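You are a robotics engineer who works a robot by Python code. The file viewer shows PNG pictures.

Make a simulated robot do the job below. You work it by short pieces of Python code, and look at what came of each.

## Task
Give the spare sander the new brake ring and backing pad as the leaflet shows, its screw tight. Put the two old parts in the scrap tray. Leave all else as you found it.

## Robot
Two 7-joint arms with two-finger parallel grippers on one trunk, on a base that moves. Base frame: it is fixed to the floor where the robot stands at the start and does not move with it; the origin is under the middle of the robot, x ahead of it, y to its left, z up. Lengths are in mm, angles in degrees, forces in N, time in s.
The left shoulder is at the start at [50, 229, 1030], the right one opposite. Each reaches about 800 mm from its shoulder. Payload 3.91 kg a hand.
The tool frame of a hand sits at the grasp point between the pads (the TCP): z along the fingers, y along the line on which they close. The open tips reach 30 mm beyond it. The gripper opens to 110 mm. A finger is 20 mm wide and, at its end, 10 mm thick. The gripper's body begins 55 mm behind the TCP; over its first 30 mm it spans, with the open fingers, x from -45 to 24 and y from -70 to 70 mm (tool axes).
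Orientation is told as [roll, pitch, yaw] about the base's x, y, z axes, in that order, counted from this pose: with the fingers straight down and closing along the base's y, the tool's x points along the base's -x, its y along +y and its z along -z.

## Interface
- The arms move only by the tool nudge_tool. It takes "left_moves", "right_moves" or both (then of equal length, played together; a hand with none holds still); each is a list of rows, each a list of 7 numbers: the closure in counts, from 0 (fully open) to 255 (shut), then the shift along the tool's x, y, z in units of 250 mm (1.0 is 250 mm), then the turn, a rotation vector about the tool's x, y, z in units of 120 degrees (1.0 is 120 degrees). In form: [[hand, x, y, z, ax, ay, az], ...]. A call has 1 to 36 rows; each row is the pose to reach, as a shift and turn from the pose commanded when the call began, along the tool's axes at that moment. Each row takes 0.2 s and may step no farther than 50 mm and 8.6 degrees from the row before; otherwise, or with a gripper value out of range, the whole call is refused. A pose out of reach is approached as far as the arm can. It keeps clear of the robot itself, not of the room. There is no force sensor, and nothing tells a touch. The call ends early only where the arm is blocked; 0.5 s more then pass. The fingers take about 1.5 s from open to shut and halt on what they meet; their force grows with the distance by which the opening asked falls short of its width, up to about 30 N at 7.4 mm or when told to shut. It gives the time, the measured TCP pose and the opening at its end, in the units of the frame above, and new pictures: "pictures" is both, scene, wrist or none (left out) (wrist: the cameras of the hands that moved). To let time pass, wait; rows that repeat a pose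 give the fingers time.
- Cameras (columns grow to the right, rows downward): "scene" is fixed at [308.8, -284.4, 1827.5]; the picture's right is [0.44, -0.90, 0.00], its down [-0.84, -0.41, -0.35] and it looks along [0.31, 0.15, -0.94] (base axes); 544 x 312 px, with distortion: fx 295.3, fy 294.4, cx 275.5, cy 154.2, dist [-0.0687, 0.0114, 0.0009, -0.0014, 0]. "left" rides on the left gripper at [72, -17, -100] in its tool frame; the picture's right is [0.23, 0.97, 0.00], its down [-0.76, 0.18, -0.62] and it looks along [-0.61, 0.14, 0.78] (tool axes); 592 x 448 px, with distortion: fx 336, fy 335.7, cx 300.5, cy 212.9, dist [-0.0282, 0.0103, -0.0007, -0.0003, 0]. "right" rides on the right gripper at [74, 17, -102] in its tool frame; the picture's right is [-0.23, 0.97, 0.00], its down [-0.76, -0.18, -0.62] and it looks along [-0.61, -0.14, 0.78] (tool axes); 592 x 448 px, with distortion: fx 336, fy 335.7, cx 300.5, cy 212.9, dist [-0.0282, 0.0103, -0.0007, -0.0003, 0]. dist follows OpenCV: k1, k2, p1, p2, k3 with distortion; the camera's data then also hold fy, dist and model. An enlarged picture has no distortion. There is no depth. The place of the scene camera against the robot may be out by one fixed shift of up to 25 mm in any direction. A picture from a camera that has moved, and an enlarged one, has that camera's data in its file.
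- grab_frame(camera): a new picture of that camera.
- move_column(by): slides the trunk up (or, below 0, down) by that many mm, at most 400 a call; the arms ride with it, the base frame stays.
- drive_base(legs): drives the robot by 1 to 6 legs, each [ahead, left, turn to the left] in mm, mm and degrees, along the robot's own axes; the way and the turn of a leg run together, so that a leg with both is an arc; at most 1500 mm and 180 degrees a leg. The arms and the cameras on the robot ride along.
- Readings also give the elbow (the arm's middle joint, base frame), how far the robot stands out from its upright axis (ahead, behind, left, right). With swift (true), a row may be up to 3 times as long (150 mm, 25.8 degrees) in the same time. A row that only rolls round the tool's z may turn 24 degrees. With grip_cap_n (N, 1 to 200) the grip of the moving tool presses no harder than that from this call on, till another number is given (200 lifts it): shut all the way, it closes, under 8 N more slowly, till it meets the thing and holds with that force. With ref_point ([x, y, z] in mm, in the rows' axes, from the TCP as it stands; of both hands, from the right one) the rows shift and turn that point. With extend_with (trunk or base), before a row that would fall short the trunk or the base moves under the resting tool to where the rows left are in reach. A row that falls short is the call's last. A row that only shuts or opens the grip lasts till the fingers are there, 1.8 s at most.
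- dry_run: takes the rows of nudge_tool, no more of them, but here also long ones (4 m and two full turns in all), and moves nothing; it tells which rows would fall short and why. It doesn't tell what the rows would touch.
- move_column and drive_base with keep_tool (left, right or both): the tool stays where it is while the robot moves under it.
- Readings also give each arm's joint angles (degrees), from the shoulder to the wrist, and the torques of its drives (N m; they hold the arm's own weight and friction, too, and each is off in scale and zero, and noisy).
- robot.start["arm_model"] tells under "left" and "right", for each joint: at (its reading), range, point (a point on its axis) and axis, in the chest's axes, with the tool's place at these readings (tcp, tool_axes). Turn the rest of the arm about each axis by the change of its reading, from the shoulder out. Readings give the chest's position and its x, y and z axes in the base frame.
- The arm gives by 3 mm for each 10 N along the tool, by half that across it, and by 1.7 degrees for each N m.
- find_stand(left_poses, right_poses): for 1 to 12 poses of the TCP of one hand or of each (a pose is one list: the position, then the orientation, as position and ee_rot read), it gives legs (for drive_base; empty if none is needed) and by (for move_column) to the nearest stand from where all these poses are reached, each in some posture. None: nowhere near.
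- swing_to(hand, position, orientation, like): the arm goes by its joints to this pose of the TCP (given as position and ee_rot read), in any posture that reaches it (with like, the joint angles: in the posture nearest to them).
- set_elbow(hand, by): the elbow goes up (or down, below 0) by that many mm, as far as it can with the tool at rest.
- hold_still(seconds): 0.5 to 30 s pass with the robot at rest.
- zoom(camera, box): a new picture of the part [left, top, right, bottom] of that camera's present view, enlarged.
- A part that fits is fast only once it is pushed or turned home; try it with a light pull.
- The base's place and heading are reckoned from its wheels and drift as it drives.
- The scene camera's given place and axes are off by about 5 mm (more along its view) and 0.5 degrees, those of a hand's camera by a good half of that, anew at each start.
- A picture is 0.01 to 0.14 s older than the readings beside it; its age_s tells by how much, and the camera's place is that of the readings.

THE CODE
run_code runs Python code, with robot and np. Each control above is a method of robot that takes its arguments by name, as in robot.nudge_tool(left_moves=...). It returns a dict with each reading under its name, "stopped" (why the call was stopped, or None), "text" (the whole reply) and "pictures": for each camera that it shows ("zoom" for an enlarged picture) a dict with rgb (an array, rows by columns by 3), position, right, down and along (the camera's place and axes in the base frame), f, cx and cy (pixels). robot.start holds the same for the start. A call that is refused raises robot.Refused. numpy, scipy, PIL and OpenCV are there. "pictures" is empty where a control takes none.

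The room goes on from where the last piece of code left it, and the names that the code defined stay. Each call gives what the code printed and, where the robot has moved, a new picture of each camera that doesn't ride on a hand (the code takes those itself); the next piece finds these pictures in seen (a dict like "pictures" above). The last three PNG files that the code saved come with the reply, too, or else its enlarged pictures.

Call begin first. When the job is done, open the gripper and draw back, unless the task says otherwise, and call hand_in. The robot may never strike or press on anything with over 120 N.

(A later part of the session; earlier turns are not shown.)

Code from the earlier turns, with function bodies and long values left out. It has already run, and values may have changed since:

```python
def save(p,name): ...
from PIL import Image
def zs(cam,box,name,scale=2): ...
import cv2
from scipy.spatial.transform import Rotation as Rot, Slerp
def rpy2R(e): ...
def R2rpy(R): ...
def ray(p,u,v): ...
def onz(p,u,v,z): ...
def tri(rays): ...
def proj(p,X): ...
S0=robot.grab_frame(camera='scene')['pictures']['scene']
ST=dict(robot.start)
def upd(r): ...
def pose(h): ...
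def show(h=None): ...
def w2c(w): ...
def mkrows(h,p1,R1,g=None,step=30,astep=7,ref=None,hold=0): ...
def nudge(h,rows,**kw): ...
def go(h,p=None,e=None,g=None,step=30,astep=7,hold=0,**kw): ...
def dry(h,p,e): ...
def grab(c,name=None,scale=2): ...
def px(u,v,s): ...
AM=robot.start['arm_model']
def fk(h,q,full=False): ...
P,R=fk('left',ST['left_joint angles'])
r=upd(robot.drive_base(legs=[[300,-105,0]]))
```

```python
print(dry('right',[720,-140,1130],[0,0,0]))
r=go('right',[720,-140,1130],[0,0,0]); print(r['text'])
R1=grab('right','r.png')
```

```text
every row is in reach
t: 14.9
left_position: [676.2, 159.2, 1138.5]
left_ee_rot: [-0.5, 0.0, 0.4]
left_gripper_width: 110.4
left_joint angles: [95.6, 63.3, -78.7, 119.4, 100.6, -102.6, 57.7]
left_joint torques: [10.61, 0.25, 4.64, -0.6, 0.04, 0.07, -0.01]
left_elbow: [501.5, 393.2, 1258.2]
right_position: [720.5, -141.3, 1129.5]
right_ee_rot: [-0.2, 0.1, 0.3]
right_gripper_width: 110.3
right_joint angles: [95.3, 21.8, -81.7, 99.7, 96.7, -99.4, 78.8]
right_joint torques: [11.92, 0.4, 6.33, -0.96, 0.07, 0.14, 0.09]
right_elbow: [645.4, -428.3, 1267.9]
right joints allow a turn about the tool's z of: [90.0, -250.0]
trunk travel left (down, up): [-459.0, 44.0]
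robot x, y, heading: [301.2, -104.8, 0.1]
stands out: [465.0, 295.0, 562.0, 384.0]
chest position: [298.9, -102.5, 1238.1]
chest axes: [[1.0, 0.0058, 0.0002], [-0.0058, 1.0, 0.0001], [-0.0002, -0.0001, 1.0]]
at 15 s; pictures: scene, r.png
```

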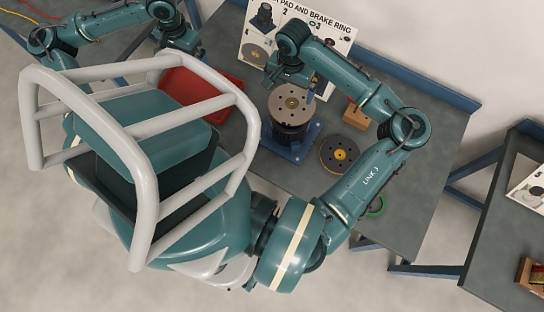

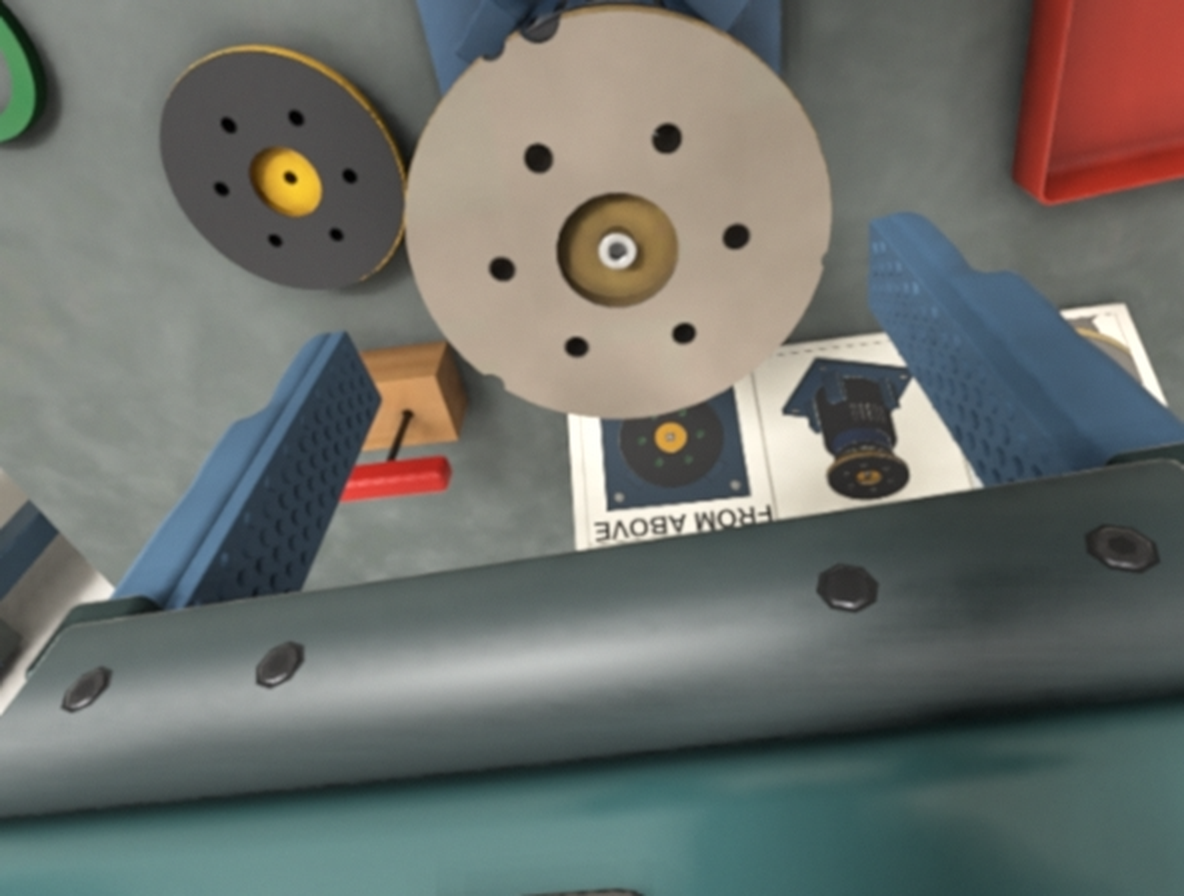

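```python
def zoomat(cam,X,half,name=None,scale=1,p=None):
    p=p or grab(cam)
    u,v=proj(p,X)[0]; H,W=p['rgb'].shape[:2]
    hw=half*W/H if cam!='scene' else half*W/H
    u=np.clip(u,hw,W-hw); v=np.clip(v,half,H-half)
    box=[int(round(u-hw)),int(round(v-half)),int(round(u+hw)),int(round(v+half))]
    z=robot.zoom(camera=cam,box=box)['pictures']['zoom']
    if name:
        im=Image.fromarray(z['rgb']); im.resize((im.width*scale,im.height*scale),Image.LANCZOS).save(name)
    return z
def tile(ims,name,cols=3,scale=1):
    ims=[i['rgb'] if isinstance(i,dict) else i for i in ims]
    h=max(i.shape[0] for i in ims);w=max(i.shape[1] for i in ims);rows=(len(ims)+cols-1)//cols
    T=np.zeros((rows*h,cols*w,3),np.uint8)
    for k,i in enumerate(ims): T[k//cols*h:k//cols*h+i.shape[0],k%cols*w:k%cols*w+i.shape[1]]=i
    im=Image.fromarray(T); im.resize((int(im.width*scale),int(im.height*scale)),Image.LANCZOS).save(name)
C=onz(R1,*px(618,250,2),1000); print(C)
VR=[]
for yaw,z,off in [(0,1100,10),(-60,1130,20),(45,1085,0),(90,1130,20),(135,1085,0),(180,1120,20),(225,1090,5)]:
    d=np.array([np.cos(np.radians(yaw)),np.sin(np.radians(yaw)),0])
    if yaw==45: go('right',None,[0,0,0],astep=8)
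    go('right',np.r_[C[:2],z]-d*off,[0,0,yaw],astep=8)
    f=grab('right'); VR.append((f,zoomat('right',C,100,p=f),pose('right')))
show('right')
tile([v[1] for v in VR],'t.png')
```

```text
[ 747.04 -143.07 1000.  ]
go: off by [ 0.86 -0.03  2.7 ] 0.2
go: off by [-2.14  1.47  1.1 ] 0.2
right p [752.5, -138.9, 1089.4] r [-0.1, 0.0, -134.7] w 110.3 q [88.6, 20.2, -81.3, 93.8, 89.2, -98.3, -151.5] tq [12.82, 0.63, 5.66, -0.12, 0.05, 0.09, 0.08] elb [651.2, -417.1, 1238.2] t 28.2
at 28 s; pictures: scene, t.png
```

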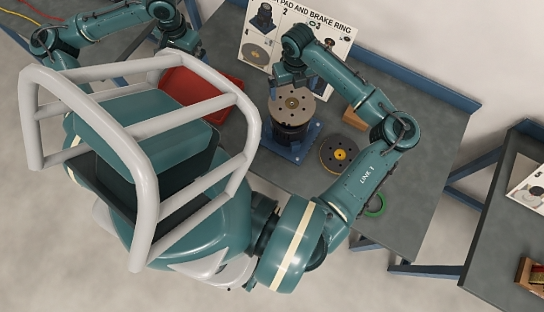

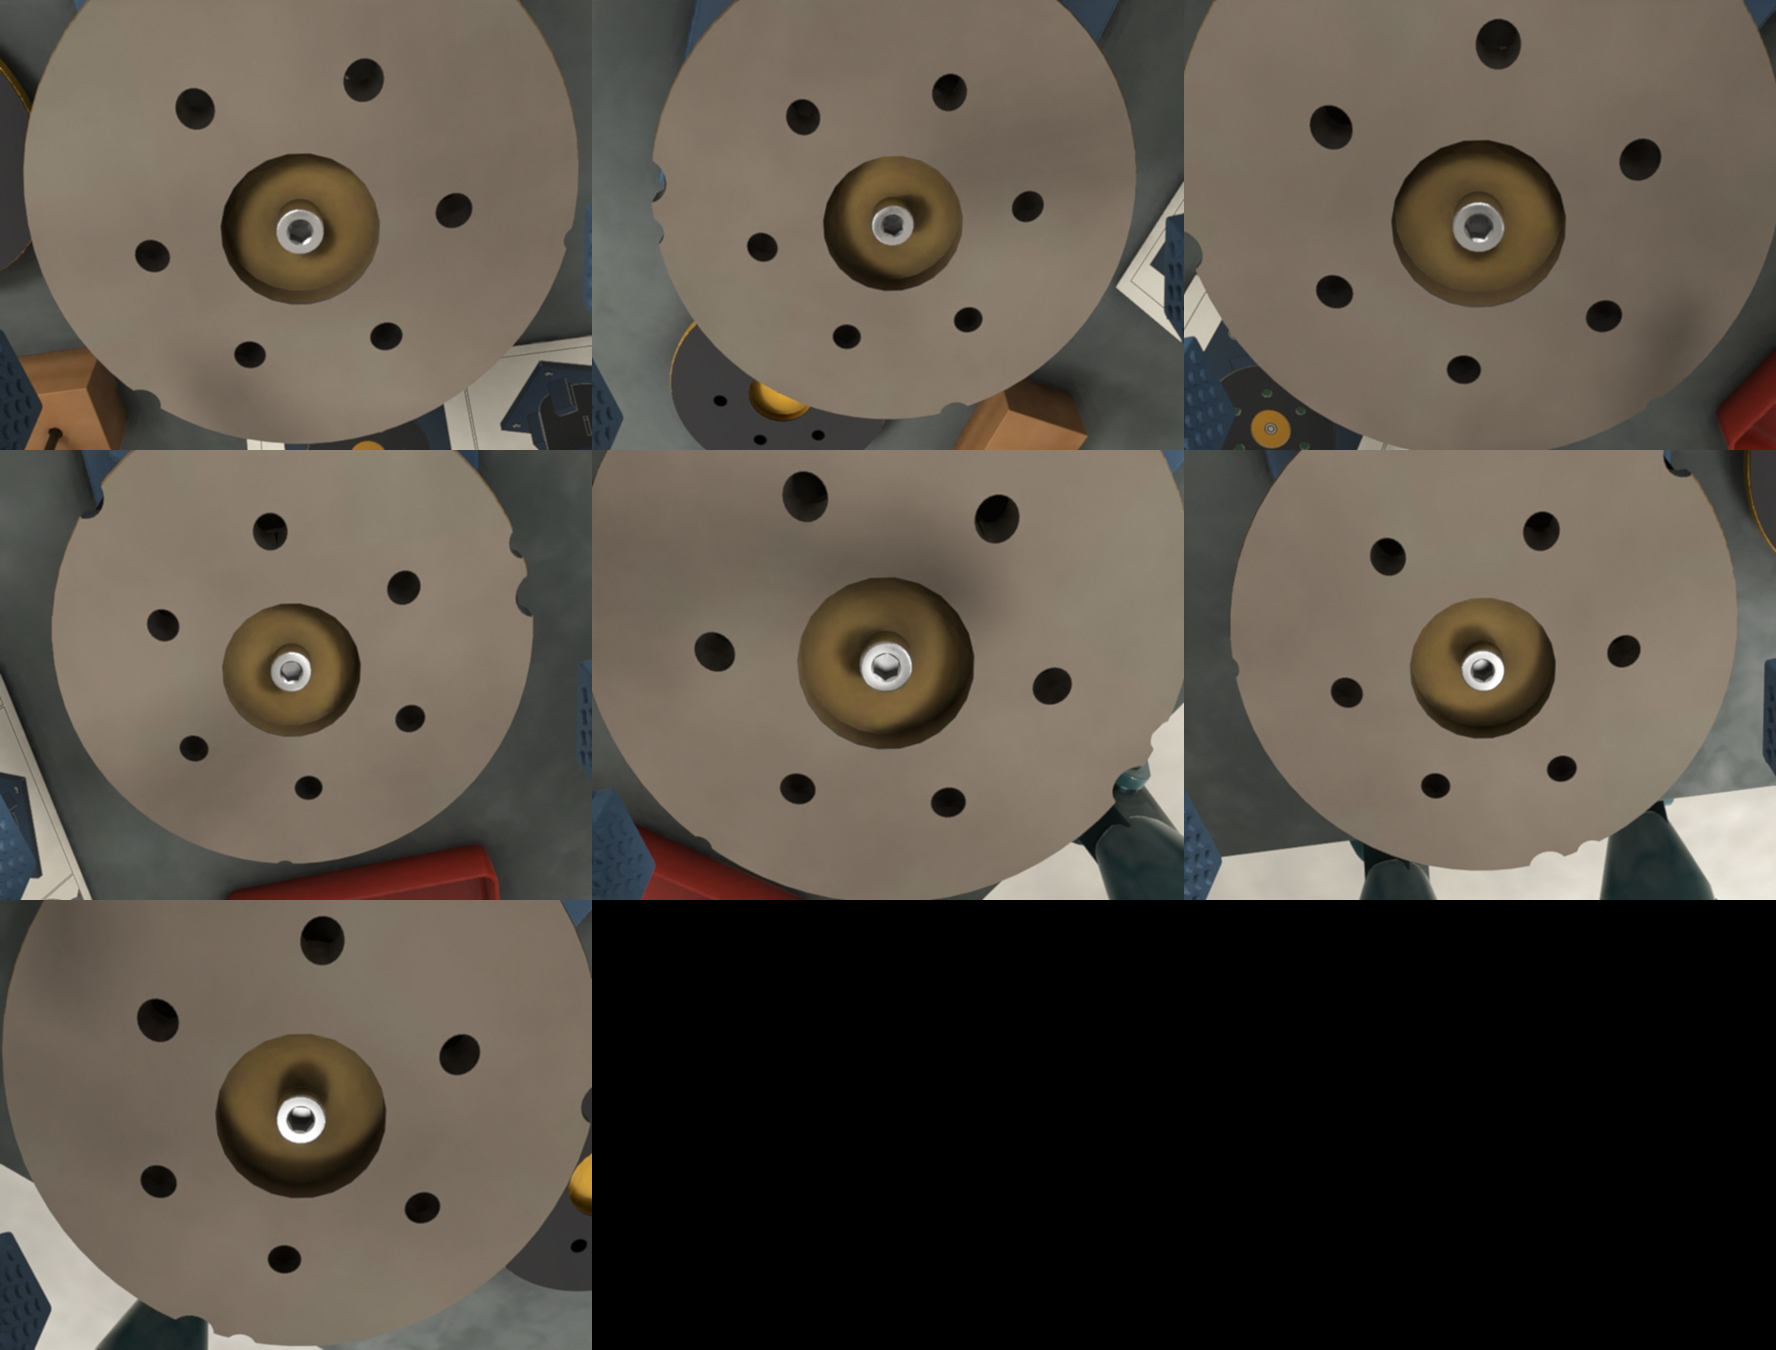

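```python
from scipy.optimize import least_squares
from scipy import ndimage as ndi
def lookpose(X,dist,e):
    R=rpy2R(e); return np.array(X)-R@np.array([-12,0,dist])
go('right',None,[0,0,120],astep=8)
go('right',None,[0,0,0],astep=8)
for e,dist in [([0,-35,0],110),([0,-30,60],100),([-25,0,30],100),([0,20,30],110)]:
    go('right',lookpose(C,dist,e),e)
    f=grab('right'); VR.append((f,zoomat('right',C,100,p=f),pose('right')))
go('right',[740,-160,1120],[0,0,0])
def holes(z,C,r=41,th=45):
    g=cv2.GaussianBlur(z['rgb'].max(2),(3,3),0)
    lab,n=ndi.label(g<th+15); out=[]
    for i in range(1,n+1):
        m=lab==i; a=m.sum()
        if a<150 or a>3500: continue
        cs,_=cv2.findContours(m.astype(np.uint8),cv2.RETR_EXTERNAL,cv2.CHAIN_APPROX_NONE)
        c=max(cs,key=len)
        if len(c)<8: continue
        (u,v),(A,B),an=cv2.fitEllipse(c)
        if abs(cv2.contourArea(c)/(np.pi*A*B/4)-1)>0.04: continue
        if c[:,0,1].min()<2 or c[:,0,0].min()<2: continue
        X=onz(z,u,v,C[2]); rr=np.linalg.norm(X[:2]-C[:2])
        if abs(rr-r)<9: out.append((u,v,np.degrees(np.arctan2(X[1]-C[1],X[0]-C[0])),rr))
    return out
for v in VR: print(np.array(holes(v[1],C))[:,2:].T.round(1).tolist())
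tile([v[1] for v in VR[7:]],'t.png',2)
```

```text
go: off by [-1.5 -2.4 -0.1] 0.4
[[143.5, -154.2, 83.5, -92.1, 25.7, -32.3], [42.4, 41.4, 44.3, 42.4, 45.2, 44.3]]
[[83.8, 144.0, 25.4, -154.1, -32.6, -92.4], [44.0, 42.5, 45.0, 41.8, 44.4, 42.7]]
[[-153.9, -93.6, 145.3, -34.0, 84.9, 25.2], [43.0, 43.5, 43.0, 44.1, 43.5, 44.0]]
[[-92.8, -152.0, -35.0, 146.3, 23.4, 84.0], [44.4, 42.7, 44.8, 41.4, 43.6, 41.8]]
[[-34.7, -92.2, 23.2, -151.6, 83.8, 146.5], [45.7, 45.0, 44.3, 43.1, 42.2, 41.6]]
[[-34.6, 23.2, -92.2, 83.3, -151.9, 145.8], [45.4, 44.3, 44.5, 42.2, 42.5, 41.3]]
[[24.4, 82.9, -32.8, 144.4, -91.2, -152.5], [45.3, 43.4, 45.3, 41.5, 43.5, 41.5]]
[[140.9, -151.7, 78.8, -87.1, 23.9, -29.5], [40.0, 39.0, 45.5, 43.0, 49.6, 48.3]]
[[-154.4, -90.6, 141.8, -31.0, 82.3, 25.7], [40.3, 42.0, 42.1, 45.1, 45.2, 46.5]]
[[-151.3, 146.1, -91.9, -34.7, 82.9, 22.7], [42.5, 40.9, 44.8, 45.8, 41.9, 44.4]]
[[-154.5, 147.2, -95.9, 87.6, -35.8, 26.0], [45.0, 44.5, 44.2, 43.0, 42.7, 42.0]]
at 44 s; pictures: scene, t.png
```

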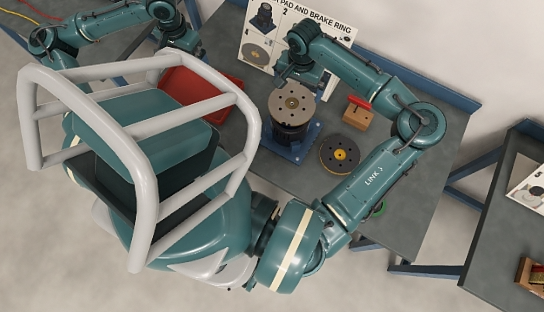

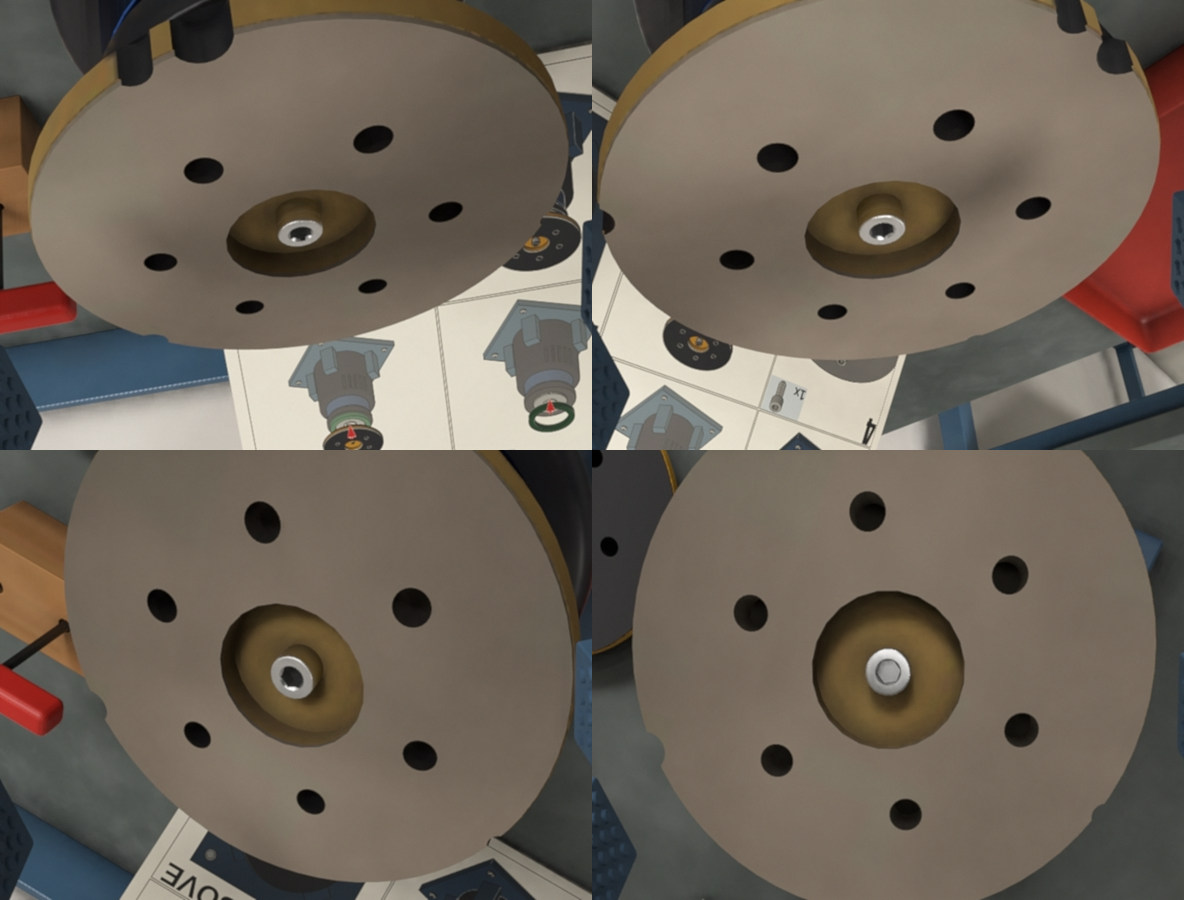

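```python
CAL={'left':np.zeros(6),'right':np.zeros(6)}
def corr(p,c):
    q=dict(p); Rc=np.stack([p['right'],p['down'],p['along']],1)
    q['position']=np.array(p['position'])+Rc@c[:3]; Rn=Rc@Rot.from_rotvec(np.radians(c[3:6])).as_matrix()
    q['right'],q['down'],q['along']=Rn.T; return q
def fitcal(views,C,a0=25.,sp=0.4,sr=0.15,fixed=None):
    obs=[holes(v,C) for v in views]; n=len(views)
    def res(x):
        out=[x[:3]/3,x[3:6]/0.3]
        for k,(v,ob) in enumerate(zip(views,obs)):
            e=x[11+6*k:17+6*k]; q=corr(corr(v,x[:6]),e); out+= [e[:3]/sp,e[3:]/sr]
            for u,vv,an,rr in ob:
                a=np.radians(x[10]+60*np.round((an-a0)/60))
                out.append((proj(q,x[6:9]+x[9]*np.array([np.cos(a),np.sin(a),0]))[0]-[u,vv])/0.4)
        if fixed is not None: out.append((x[9:10]-fixed)/0.02)
        return np.concatenate(out)
    s=least_squares(res,np.r_[np.zeros(6),C,42,a0,np.zeros(6*n)])
    cov=np.linalg.inv(s.jac.T@s.jac); print('x',s.x[:11],'\nsd',np.sqrt(np.diag(cov))[:11],'chi',2*s.cost/(len(s.fun)-len(s.x)))
    return s.x
x=fitcal([v[1] for v in VR],C); print(x[11:].reshape(-1,6))
CAL['right']=x[:6]; PC=x[6:9].copy()
```

```text
x [  -0.38    1.43    2.09   -0.03    0.04   -0.26  748.46 -143.37 1003.91   42.43   25.99] 
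sd [0.46 0.65 1.52 0.08 0.15 0.13 0.2  0.2  0.59 0.3  0.18] chi 0.2768914082770693
[[-0.24 -0.15 -0.6   0.06 -0.06 -0.07]
 [ 0.12 -0.05  0.3  -0.01  0.07 -0.01]
 [-0.14  0.01 -0.01  0.01  0.02 -0.06]
 [ 0.1   0.22 -0.5  -0.07  0.11 -0.03]
 [-0.04  0.02  0.59 -0.03 -0.07  0.06]
 [-0.14 -0.07 -0.05  0.04  0.   -0.11]
 [ 0.12  0.08 -0.29 -0.02 -0.01  0.11]
 [ 0.1  -0.13  0.57  0.18 -0.19  0.04]
 [ 0.28 -0.1  -0.19  0.01  0.15  0.04]
 [ 0.01  0.04 -0.31 -0.02  0.06 -0.05]
 [-0.17  0.15  0.52 -0.14 -0.07  0.01]]
at 44 s; pictures: none, as the robot has not moved
```

```python
def G(cam,name=None,scale=2):
    p=grab(cam,name,scale); return corr(p,CAL[cam]) if cam in CAL else p
def Z(cam,X,half,name=None,scale=2):
    p=G(cam); z=zoomat(cam,X,half,name,scale,p=p); return corr(z,CAL[cam]) if cam in CAL else z
def rect(p,c,half,res=0.1,name=None,grid=None):
    # top-down rectified view on plane z=c[2]; image up=+x, left=+y
    n=int(2*half/res); s=(np.arange(n)-(n-1)/2)*res
    X=np.stack([c[0]-s[:,None]+0*s[None],c[1]-s[None]+0*s[:,None],np.full((n,n),c[2])],-1).reshape(-1,3)
    uv=proj(p,X).reshape(n,n,2).astype(np.float32)
    im=cv2.remap(p['rgb'],uv[...,0],uv[...,1],cv2.INTER_CUBIC)
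    if grid:
        for g in np.arange(-int(half/grid),int(half/grid)+1)*grid:
            k=int(round((n-1)/2+g/res))
            if 0<=k<n:
                col=np.array([0,255,255]) if g==0 else np.array([255,255,0])
                im[k,::4]=col; im[::4,k]=col
    if name: Image.fromarray(im).save(name)
    return im
go('right',lookpose(PC,80,[0,18,30]),[0,18,30])
zsck=Z('right',PC,37,'z1.png'); rect(zsck,PC,12,0.03,'z2.png',grid=5)
go('right',[760,-200,1130],[0,0,0])
go('right',[850,-330,1050],[0,-10,0]); show('right')
K1=G('right','r.png')
```

```text
go: off by [ 1.31  2.12 -0.41] 0.3
right p [850.3, -330.5, 1049.5] r [0.0, -10.1, 0.0] w 110.3 q [97.8, 42.7, -102.5, 88.4, 88.5, -75.9, 46.3] tq [12.74, -0.86, 5.92, -1.02, 0.08, 0.19, 0.09] elb [591.9, -523.7, 1271.5] t 48.7
at 49 s; pictures: scene, z1.png, z2.png, r.png
```

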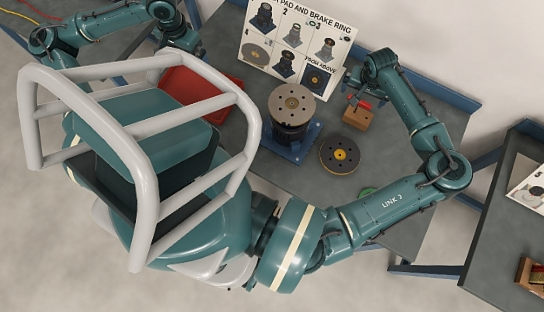

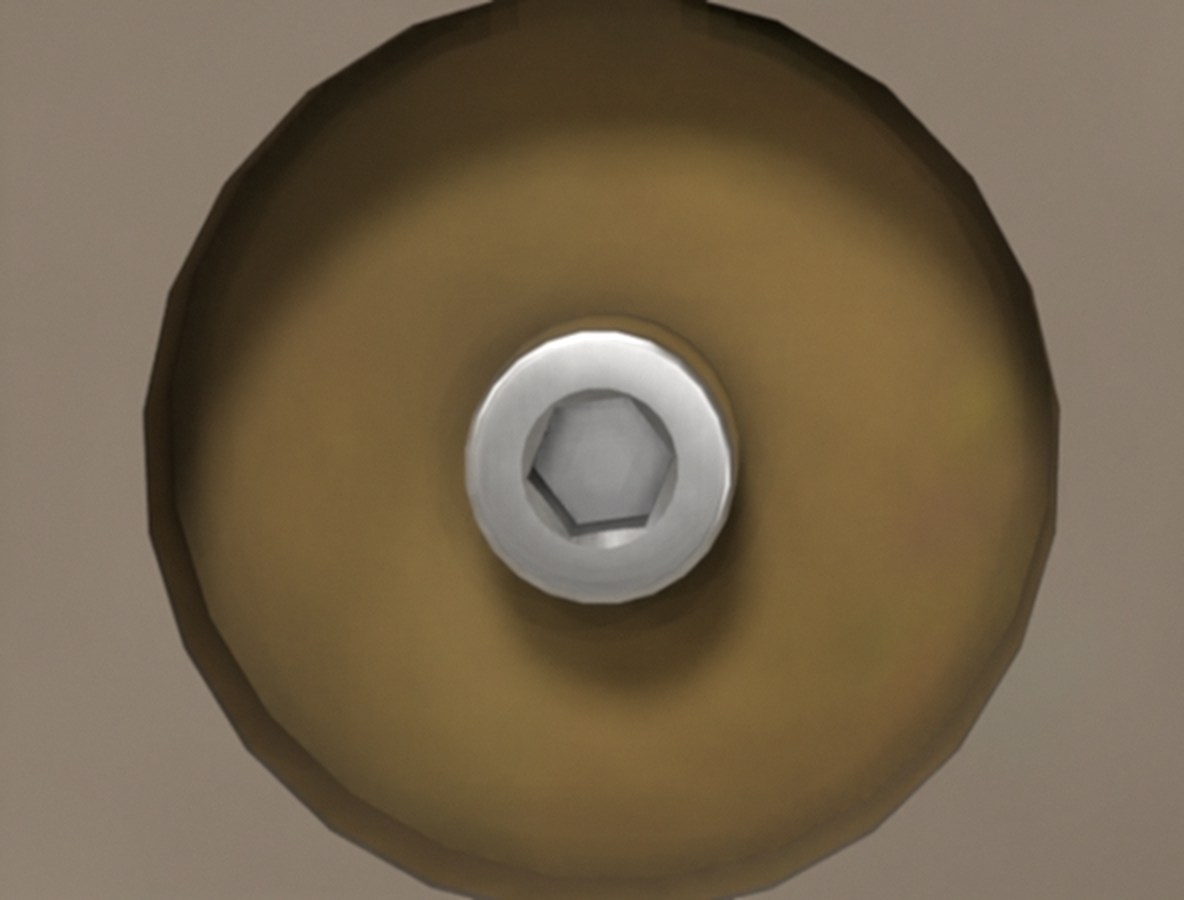

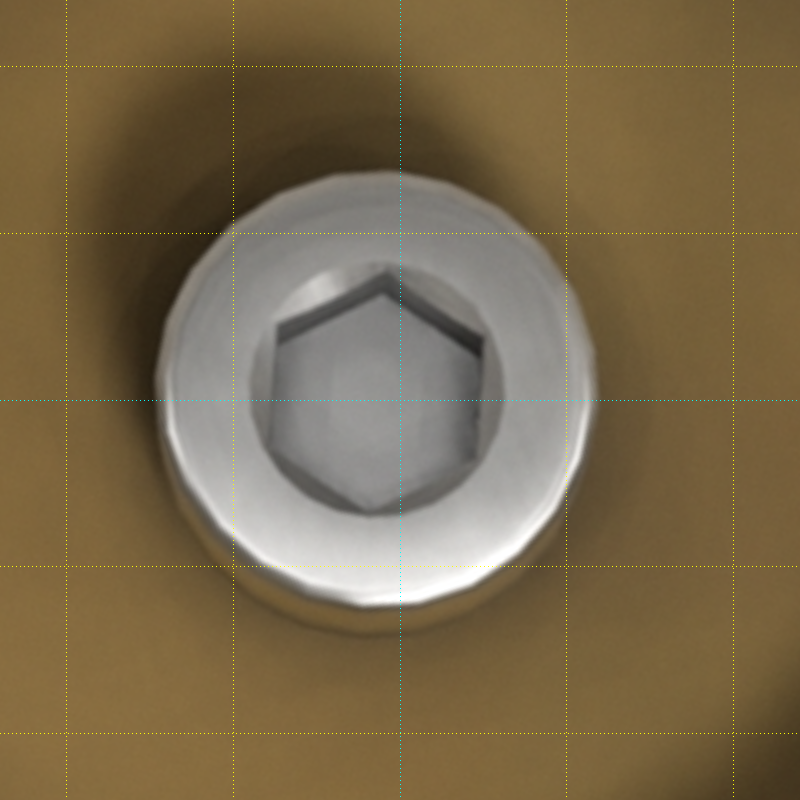

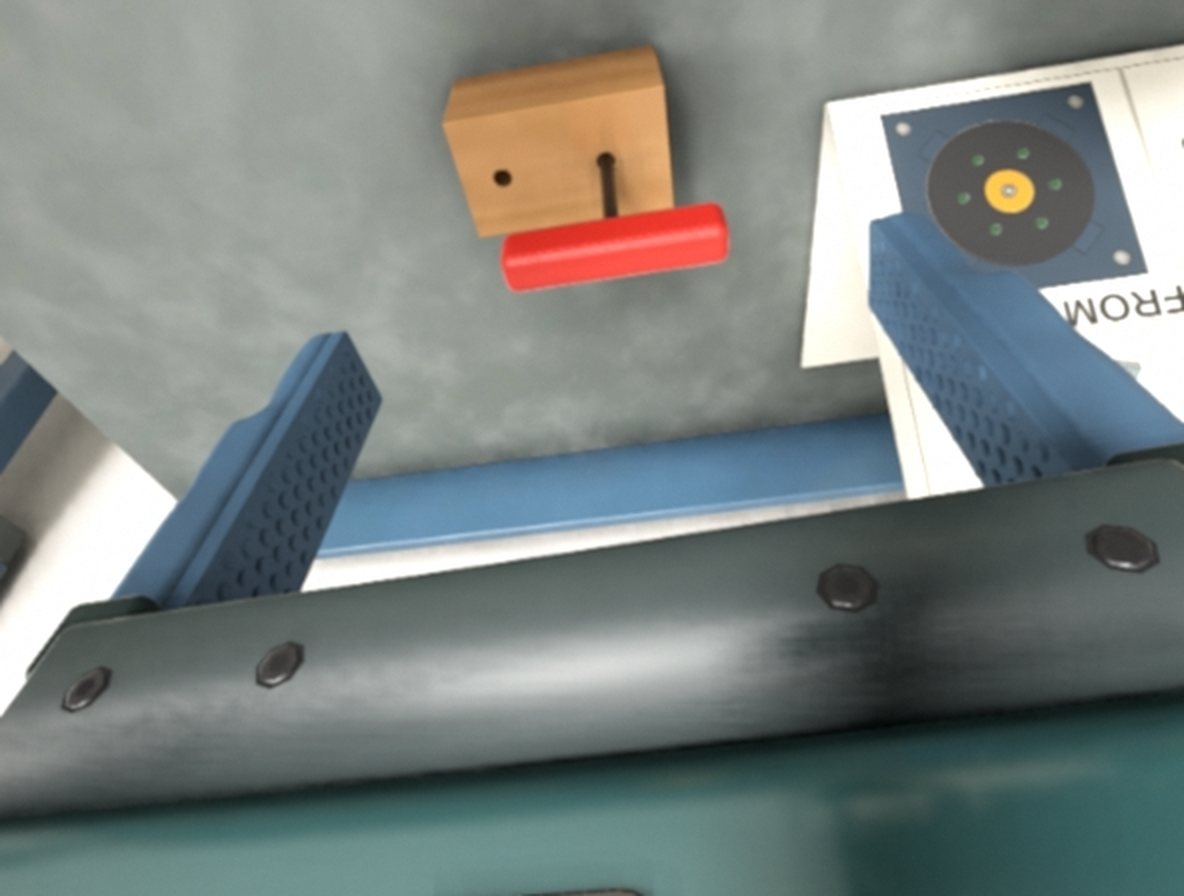

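```python
Kc=np.array([900,-335,880.])
KV=[Z('right',Kc,80)]
go('right',[850,-350,990],[0,-30,0]); KV.append(Z('right',Kc,100))
go('right',[870,-390,1010],[0,-15,80]); KV.append(Z('right',Kc,100)); show('right')
go('right',[890,-345,1020],[0,0,90]); KV.append(Z('right',Kc,100)); show('right')
tile(KV,'t.png',2,1.5)
```

```text
right p [870.2, -389.5, 1010.4] r [0.2, -15.0, 80.3] w 110.3 q [88.9, 45.8, -99.0, 69.3, 105.9, -72.8, -59.5] tq [13.81, 0.39, 5.41, -1.21, 0.23, 0.22, 0.05] elb [587.1, -541.4, 1242.9] t 52.5
right p [890.9, -346.6, 1019.5] r [0.0, -0.1, 89.5] w 110.3 q [92.6, 32.2, -103.1, 63.2, 97.3, -80.6, -59.1] tq [15.43, -0.14, 4.94, -1.19, 0.04, 0.04, 0.08] elb [625.0, -480.7, 1256.0] t 53.6
at 54 s; pictures: scene, t.png
```

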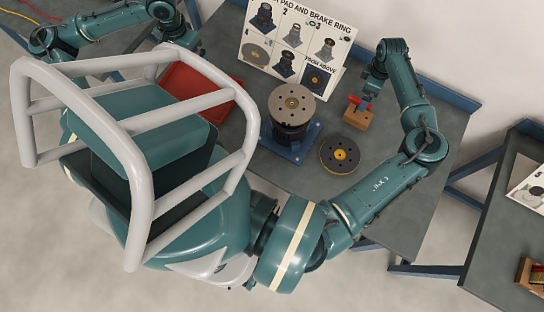

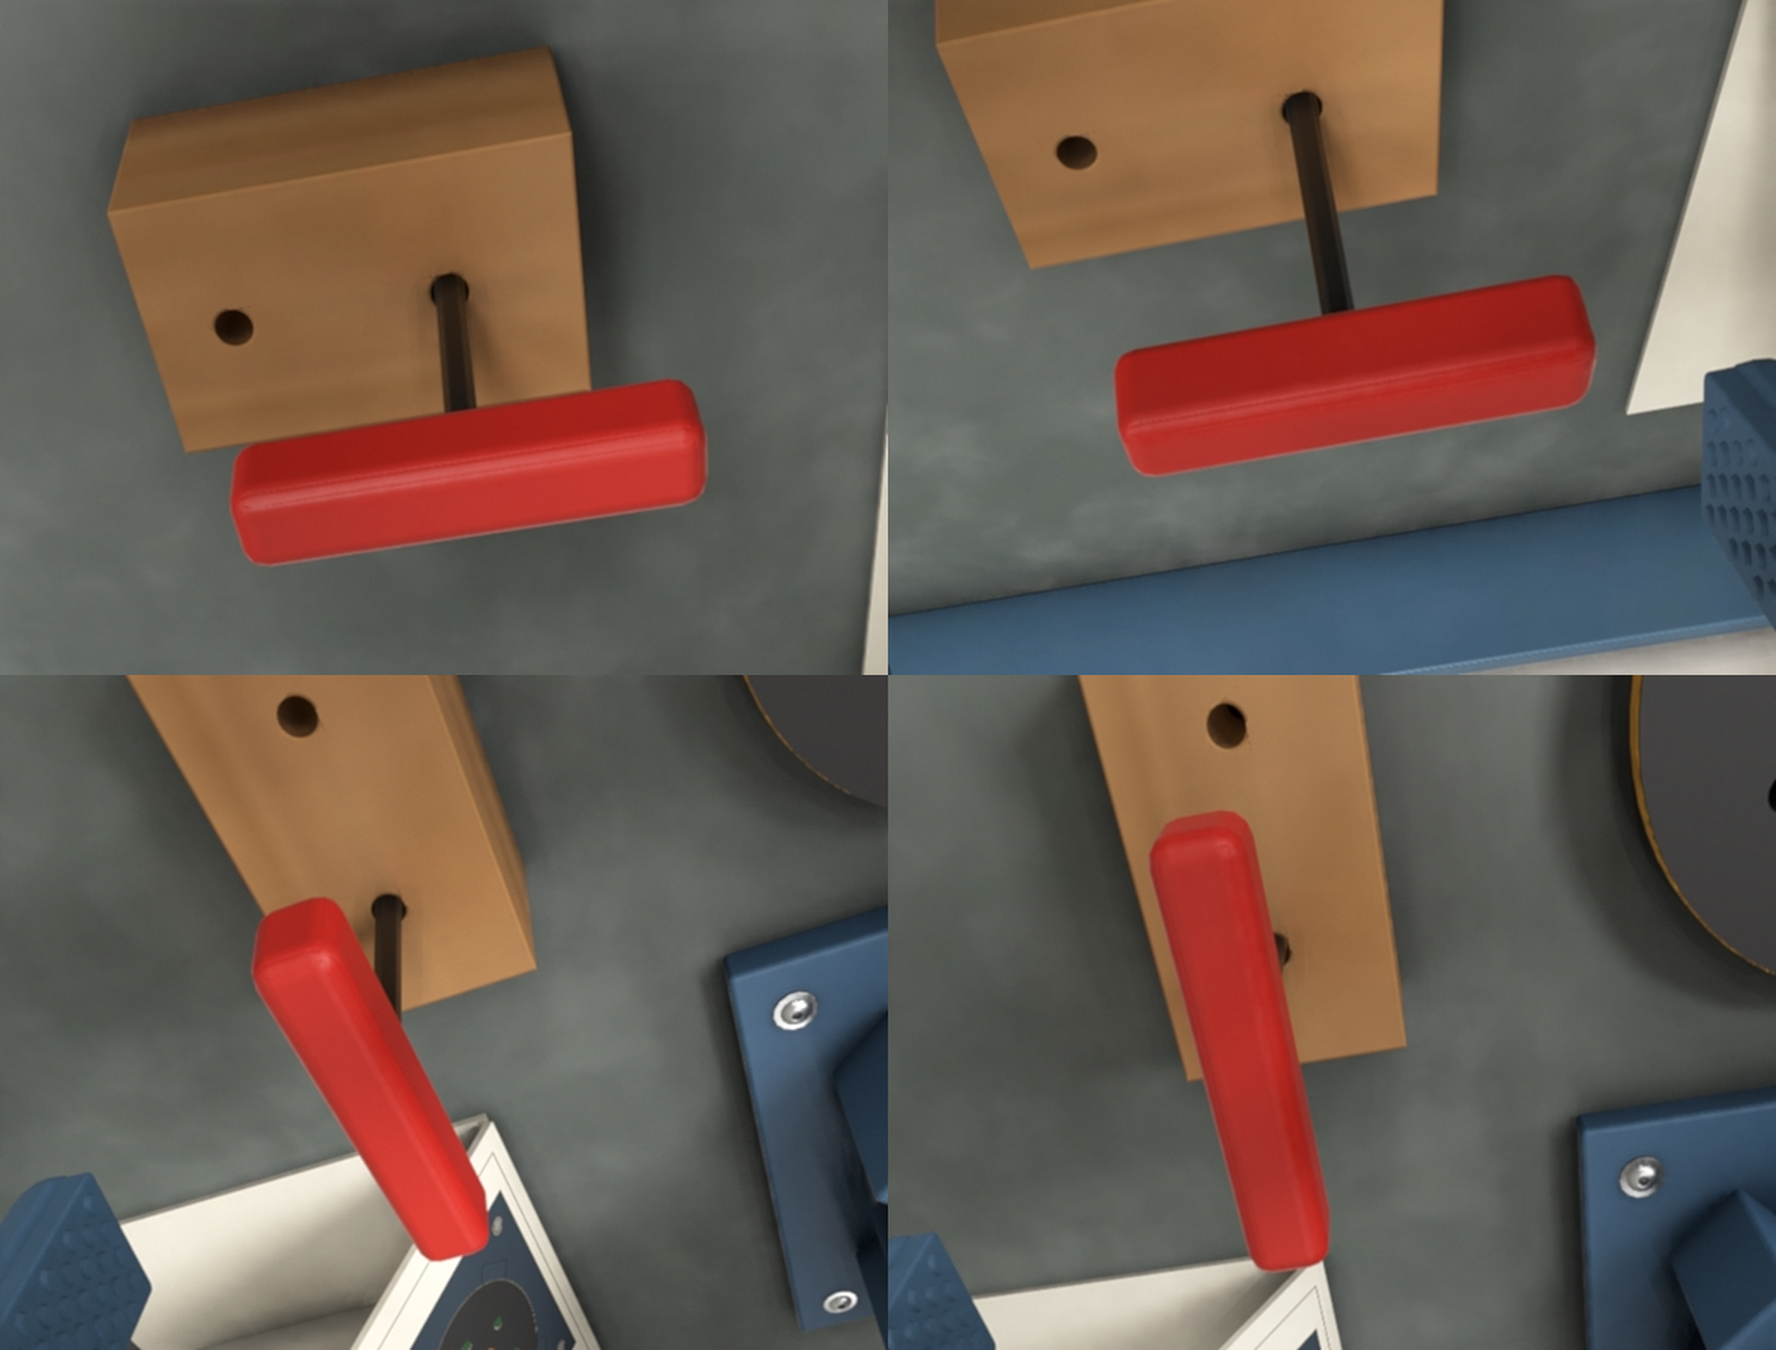

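```python
def tp(k,u,v,cols=2,s=1.5,w=592,h=450):
    a,b=px(u,v,s); return a-(k%cols)*w,b-(k//cols)*h
def T(V,obs,**kw):
    X,e=tri([ray(V[k],*tp(k,u,v,**kw)) for k,u,v in obs]); print(X,np.round(e,2)); return X
H2=T(KV,[(0,234,327),(1,1077,152),(2,297,716),(3,1226,725)])
H1=T(KV,[(0,450,290),(1,1302,108),(2,389,910)])
T(KV,[(0,571,131),(2,536,968),(3,1406,1046)])
T(KV,[(0,108,212),(1,937,45)]);T(KV,[(0,186,452),(1,1031,268)]);T(KV,[(1,1437,194),(3,1187,1080)])
def redmask(p):
    a=p['rgb'].astype(float); m=(a[...,0]>2.6*a[...,1])&(a[...,0]>70)
    lab,n=ndi.label(m); 
    return ndi.binary_fill_holes(lab==(1+np.argmax(np.bincount(lab.ravel())[1:])))
def rays(p,uv):
    d=np.array([ray(p,u,v)[1] for u,v in uv]); return np.array(p['position']),d
def boxres(o,d,c,R,half,rad):
    ol=R.T@(o-c); dl=d@R; t0=-(dl@ol)
    ts=t0[:,None]+np.linspace(-70,70,561)[None]
    P=ol+ts[...,None]*dl[:,None]; q=np.abs(P)-(half-rad)
    s=np.linalg.norm(np.maximum(q,0),axis=-1)+np.minimum(q.max(-1),0)-rad
    return s.min(1)
def outline(m,step=8):
    c=max(cv2.findContours(m.astype(np.uint8),cv2.RETR_EXTERNAL,cv2.CHAIN_APPROX_NONE)[0],key=len)[:,0][::step]
    return c[(c[:,0]>1)&(c[:,1]>1)&(c[:,0]<m.shape[1]-2)&(c[:,1]<m.shape[0]-2)]
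RY=[rays(p,outline(redmask(p))) for p in KV]
f=lambda x: np.concatenate([boxres(o,d,x[:3],Rot.from_euler('xyz',x[3:6],degrees=True).as_matrix(),x[6:9],x[9]) for o,d in RY])
s=least_squares(f,[905,-335,920,0,0,-4,8,45,9,3],loss='soft_l1',f_scale=.5); print(s.x,np.std(s.fun)); KH=s.x.copy()
```

```text
[ 912.24 -386.4   829.55] [0.57 0.68 1.34 0.99]
[ 914.64 -336.04  830.79] [0.95 0.73 0.64]
[ 887.81 -302.87  828.23] [0.36 1.24 0.9 ]
[ 880.08 -403.77  831.02] [0.57 0.57]
[ 940.3  -408.45  830.59] [0.57 0.57]
[ 949.16 -308.33  829.67] [0.44 0.44]
[ 915.85 -335.93  902.31    1.05   10.43   -3.1     6.78   43.99    9.35   -8.41] 0.5941444398880731
at 54 s; pictures: none, as the robot has not moved
```

```python
def f(x): 
    return np.concatenate([boxres(o,d,x[:3],Rot.from_euler('xyz',x[3:6],degrees=True).as_matrix(),x[6:9],x[9]) for o,d in RY]+[x[3:5]/0.5])
s=least_squares(f,[915,-336,902,0,0,-4,8,45,10,3],loss='soft_l1',f_scale=.5,bounds=([-1e4]*9+[2],[1e4]*9+[5])); print(s.x,np.std(s.fun)); KH=s.x.copy()
print(T(KV,[(2,795,1010),(3,1641,1177)]))
zs_=Z('right',[915,-336,902],70,'z1.png')
print(dry('right',[915,-336,915],[0,0,86]))
print(dry('right',[915,-336,1020],[0,0,86]))
```

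```text
[ 916.08 -335.81  901.98   -0.05    0.03   -4.14    8.49   44.9    10.45    4.36] 0.7110145049184194
[ 822.85 -225.37  788.67] [1.09 1.09]
[ 822.85 -225.37  788.67]
every row is in reach
every row is in reach
at 54 s; pictures: scene, z1.png
```

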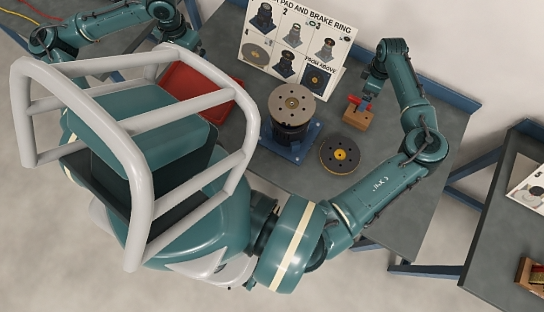

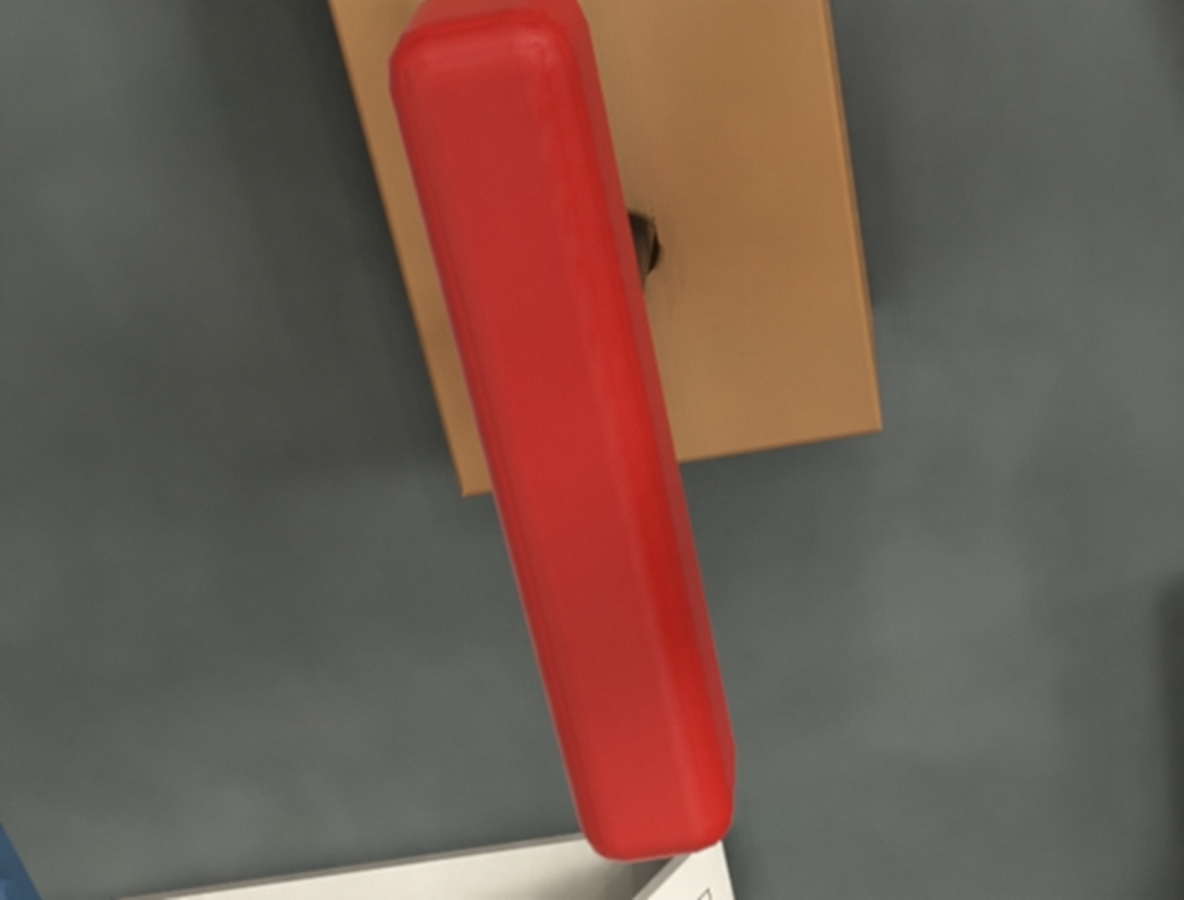

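```python
go('right',[880,-400,1030],[0,0,40])
VL=[]
r=go('left',[738,-143,1110],[0,0,0]); show('left'); print([l for l in r['text'].split('\n') if 'allow' in l])
for e,dist in [([0,0,0],100),([0,0,60],120),([0,-30,0],100),([0,-30,-60],100),([0,0,-60],85),([0,15,-90],100),([0,0,-135],110),([0,0,-200],90),([0,-25,-110],100)]:
    go('left',lookpose(PC,dist,e),e,astep=8)
    f=grab('left'); VL.append((f,zoomat('left',PC,100,p=f),pose('left')))
show('left')
tile([v[1] for v in VL],'t.png')
x=fitcal([v[1] for v in VL],PC,26)
```

```text
left p [736.9, -142.9, 1107.9] r [0.1, -0.1, 0.0] w 110.4 q [91.3, 6.7, -83.6, 85.4, 90.6, -96.9, 78.4] tq [16.48, 0.59, 5.6, 0.26, -0.01, 0.13, -0.03] elb [659.7, 144.8, 1263.3] t 58.4
["left joints allow a turn about the tool's z of: [250.0, -90.0]"]
go: off by [ 2.44 -0.43 -0.71] 0.2
go: off by [0.33 0.27 2.48] 0.1
go: off by [ 0.14  0.58 -2.61] 0.3
left p [766.0, -92.0, 1089.8] r [0.3, -25.1, -109.9] w 110.4 q [89.9, 25.2, -89.0, 88.1, 108.6, -73.9, -49.8] tq [16.94, 0.06, 5.75, 0.05, 0.25, 0.19, -0.05] elb [637.4, 238.2, 1255.6] t 74.7
x [   1.35    0.34   -6.22   -0.02    0.33   -0.08  749.62 -141.95 1000.77   41.28   25.98] 
sd [0.6  0.84 2.29 0.09 0.18 0.14 0.22 0.22 0.71 0.44 0.21] chi 0.7070921274487115
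at 75 s; pictures: scene, t.png
```

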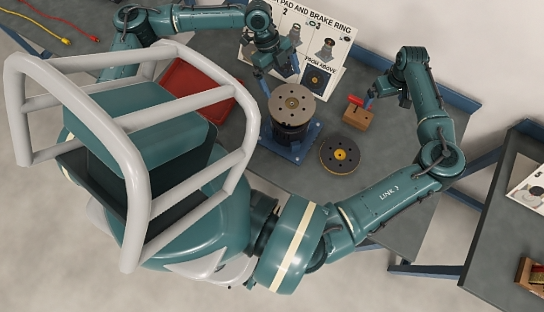

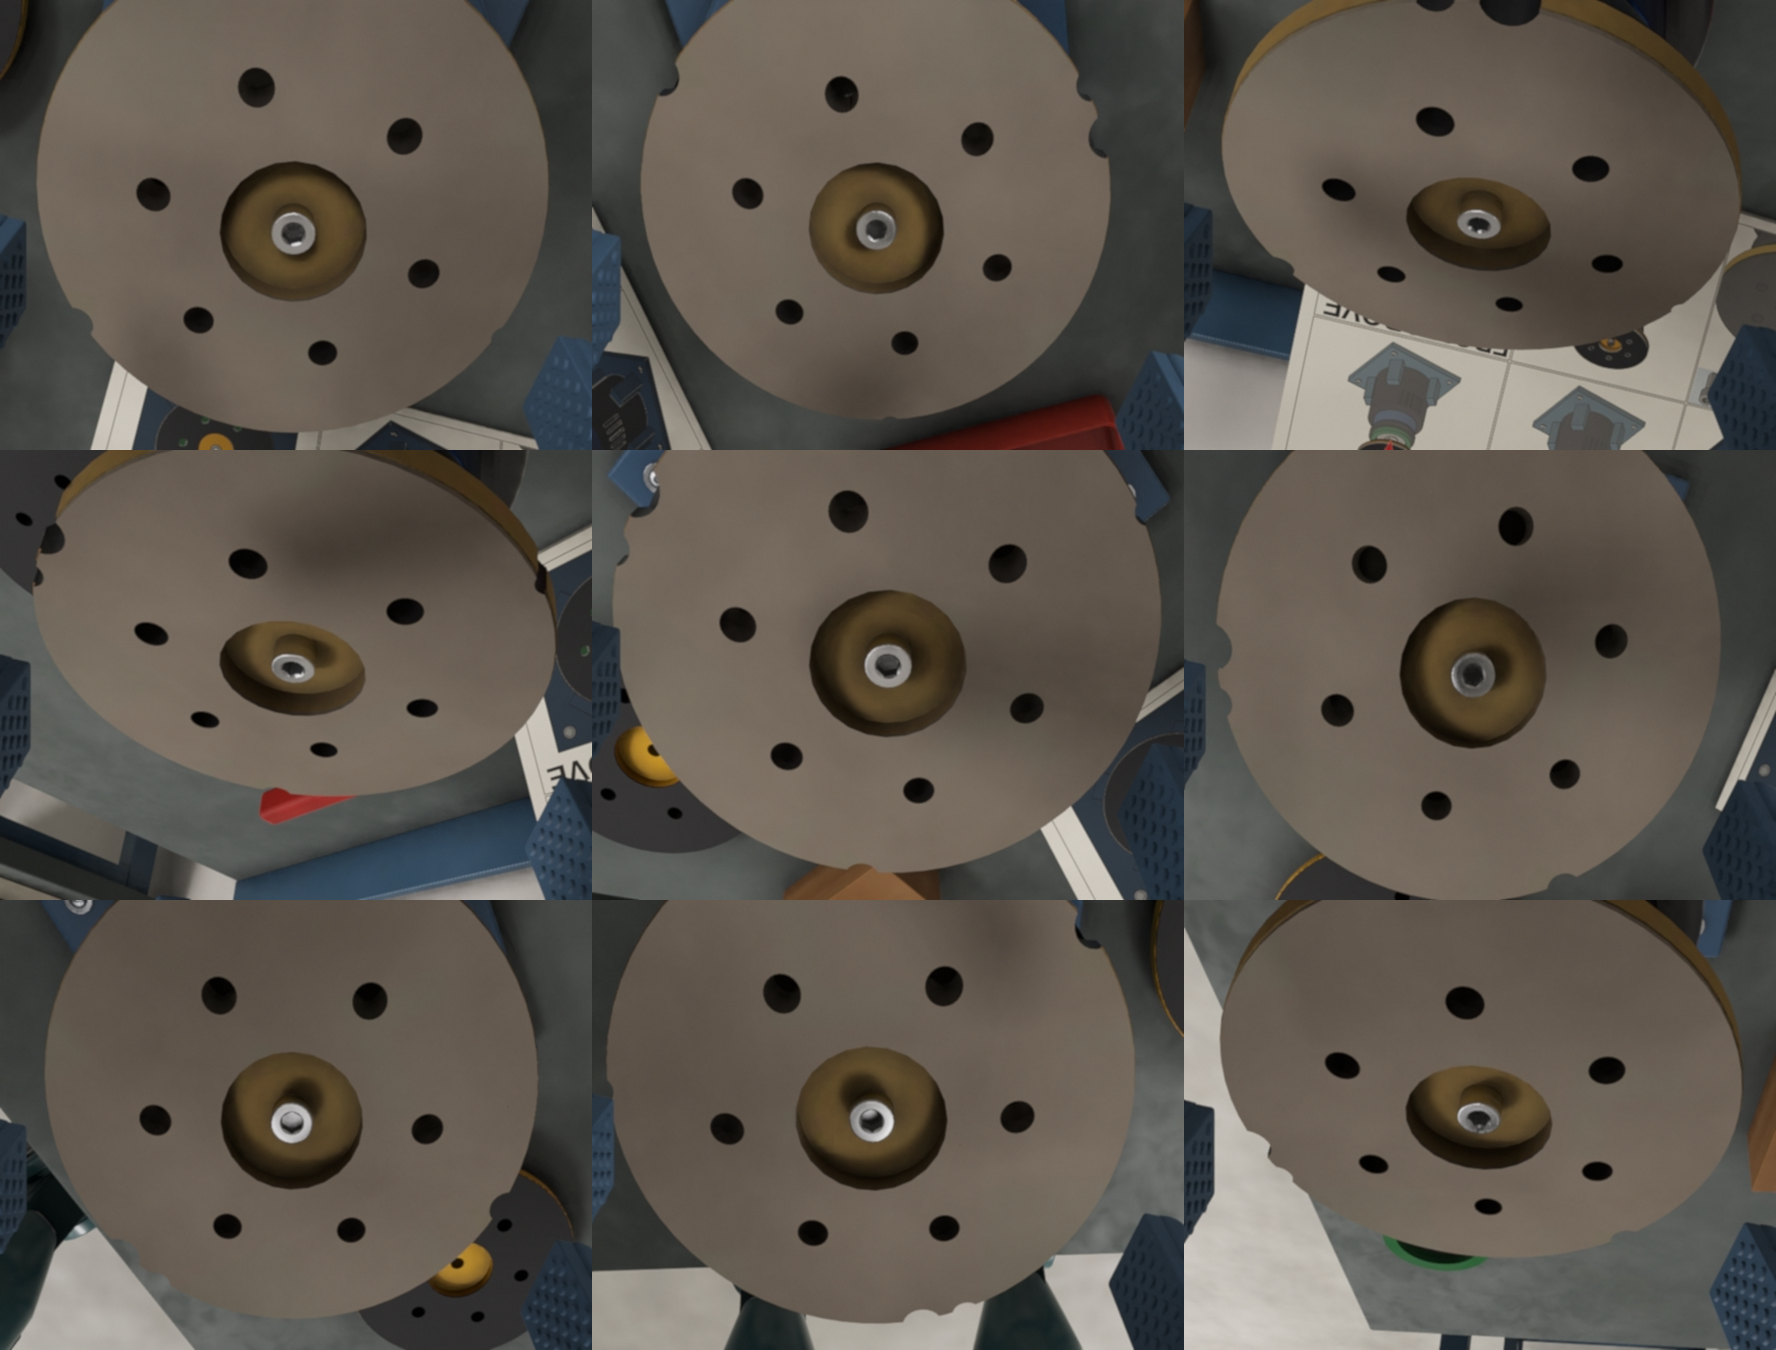

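```python
xr=fitcal([v[1] for v in VR],PC,26,fixed=42.); xl=fitcal([v[1] for v in VL],PC,26,fixed=42.)
CAL['right']=xr[:6];CAL['left']=xl[:6]; PC=xr[6:9].copy(); PCL=xl[6:9].copy()
def draw(z,pts,name=None,scale=2,col=(0,255,0),r=2,im=None):
    if im is None: im=cv2.resize(z['rgb'],None,fx=scale,fy=scale,interpolation=cv2.INTER_CUBIC)
    for u,v in proj(z,np.array(pts)):
        if np.isfinite(u) and abs(u)<1e4 and abs(v)<1e4: cv2.circle(im,(int(round(((u+.5)*scale-.5)*16)),int(round(((v+.5)*scale-.5)*16))),int(r*16),col,-1,cv2.LINE_AA,4)
    if name: Image.fromarray(im).save(name)
    return im
ims=[]
for h in('left','right'):
    p,R=pose(h)
    for sy in(-1,1):
        pts=[p+R@np.array([sx*10,sy*55.2,zz]) for sx in(-1,1) for zz in (30,20,10,0)]
        z=Z(h,p+R@np.array([0,sy*55,20]),50); ims.append(draw(z,pts,scale=1))
tile(ims,'t.png',2,1.3)
```

```text
x [  -0.34    0.88    4.16   -0.03    0.04   -0.26  748.43 -143.36 1003.97   42.     25.99] 
sd [0.46 0.52 0.45 0.08 0.15 0.13 0.19 0.19 0.59 0.02 0.18] chi 0.29069305592390365
x [   1.44    1.24   -9.88   -0.02    0.32   -0.08  749.64 -141.92 1000.59   42.     25.98] 
sd [0.61 0.65 0.52 0.09 0.18 0.14 0.22 0.22 0.71 0.02 0.21] chi 0.7264023969797555
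at 75 s; pictures: t.png
```

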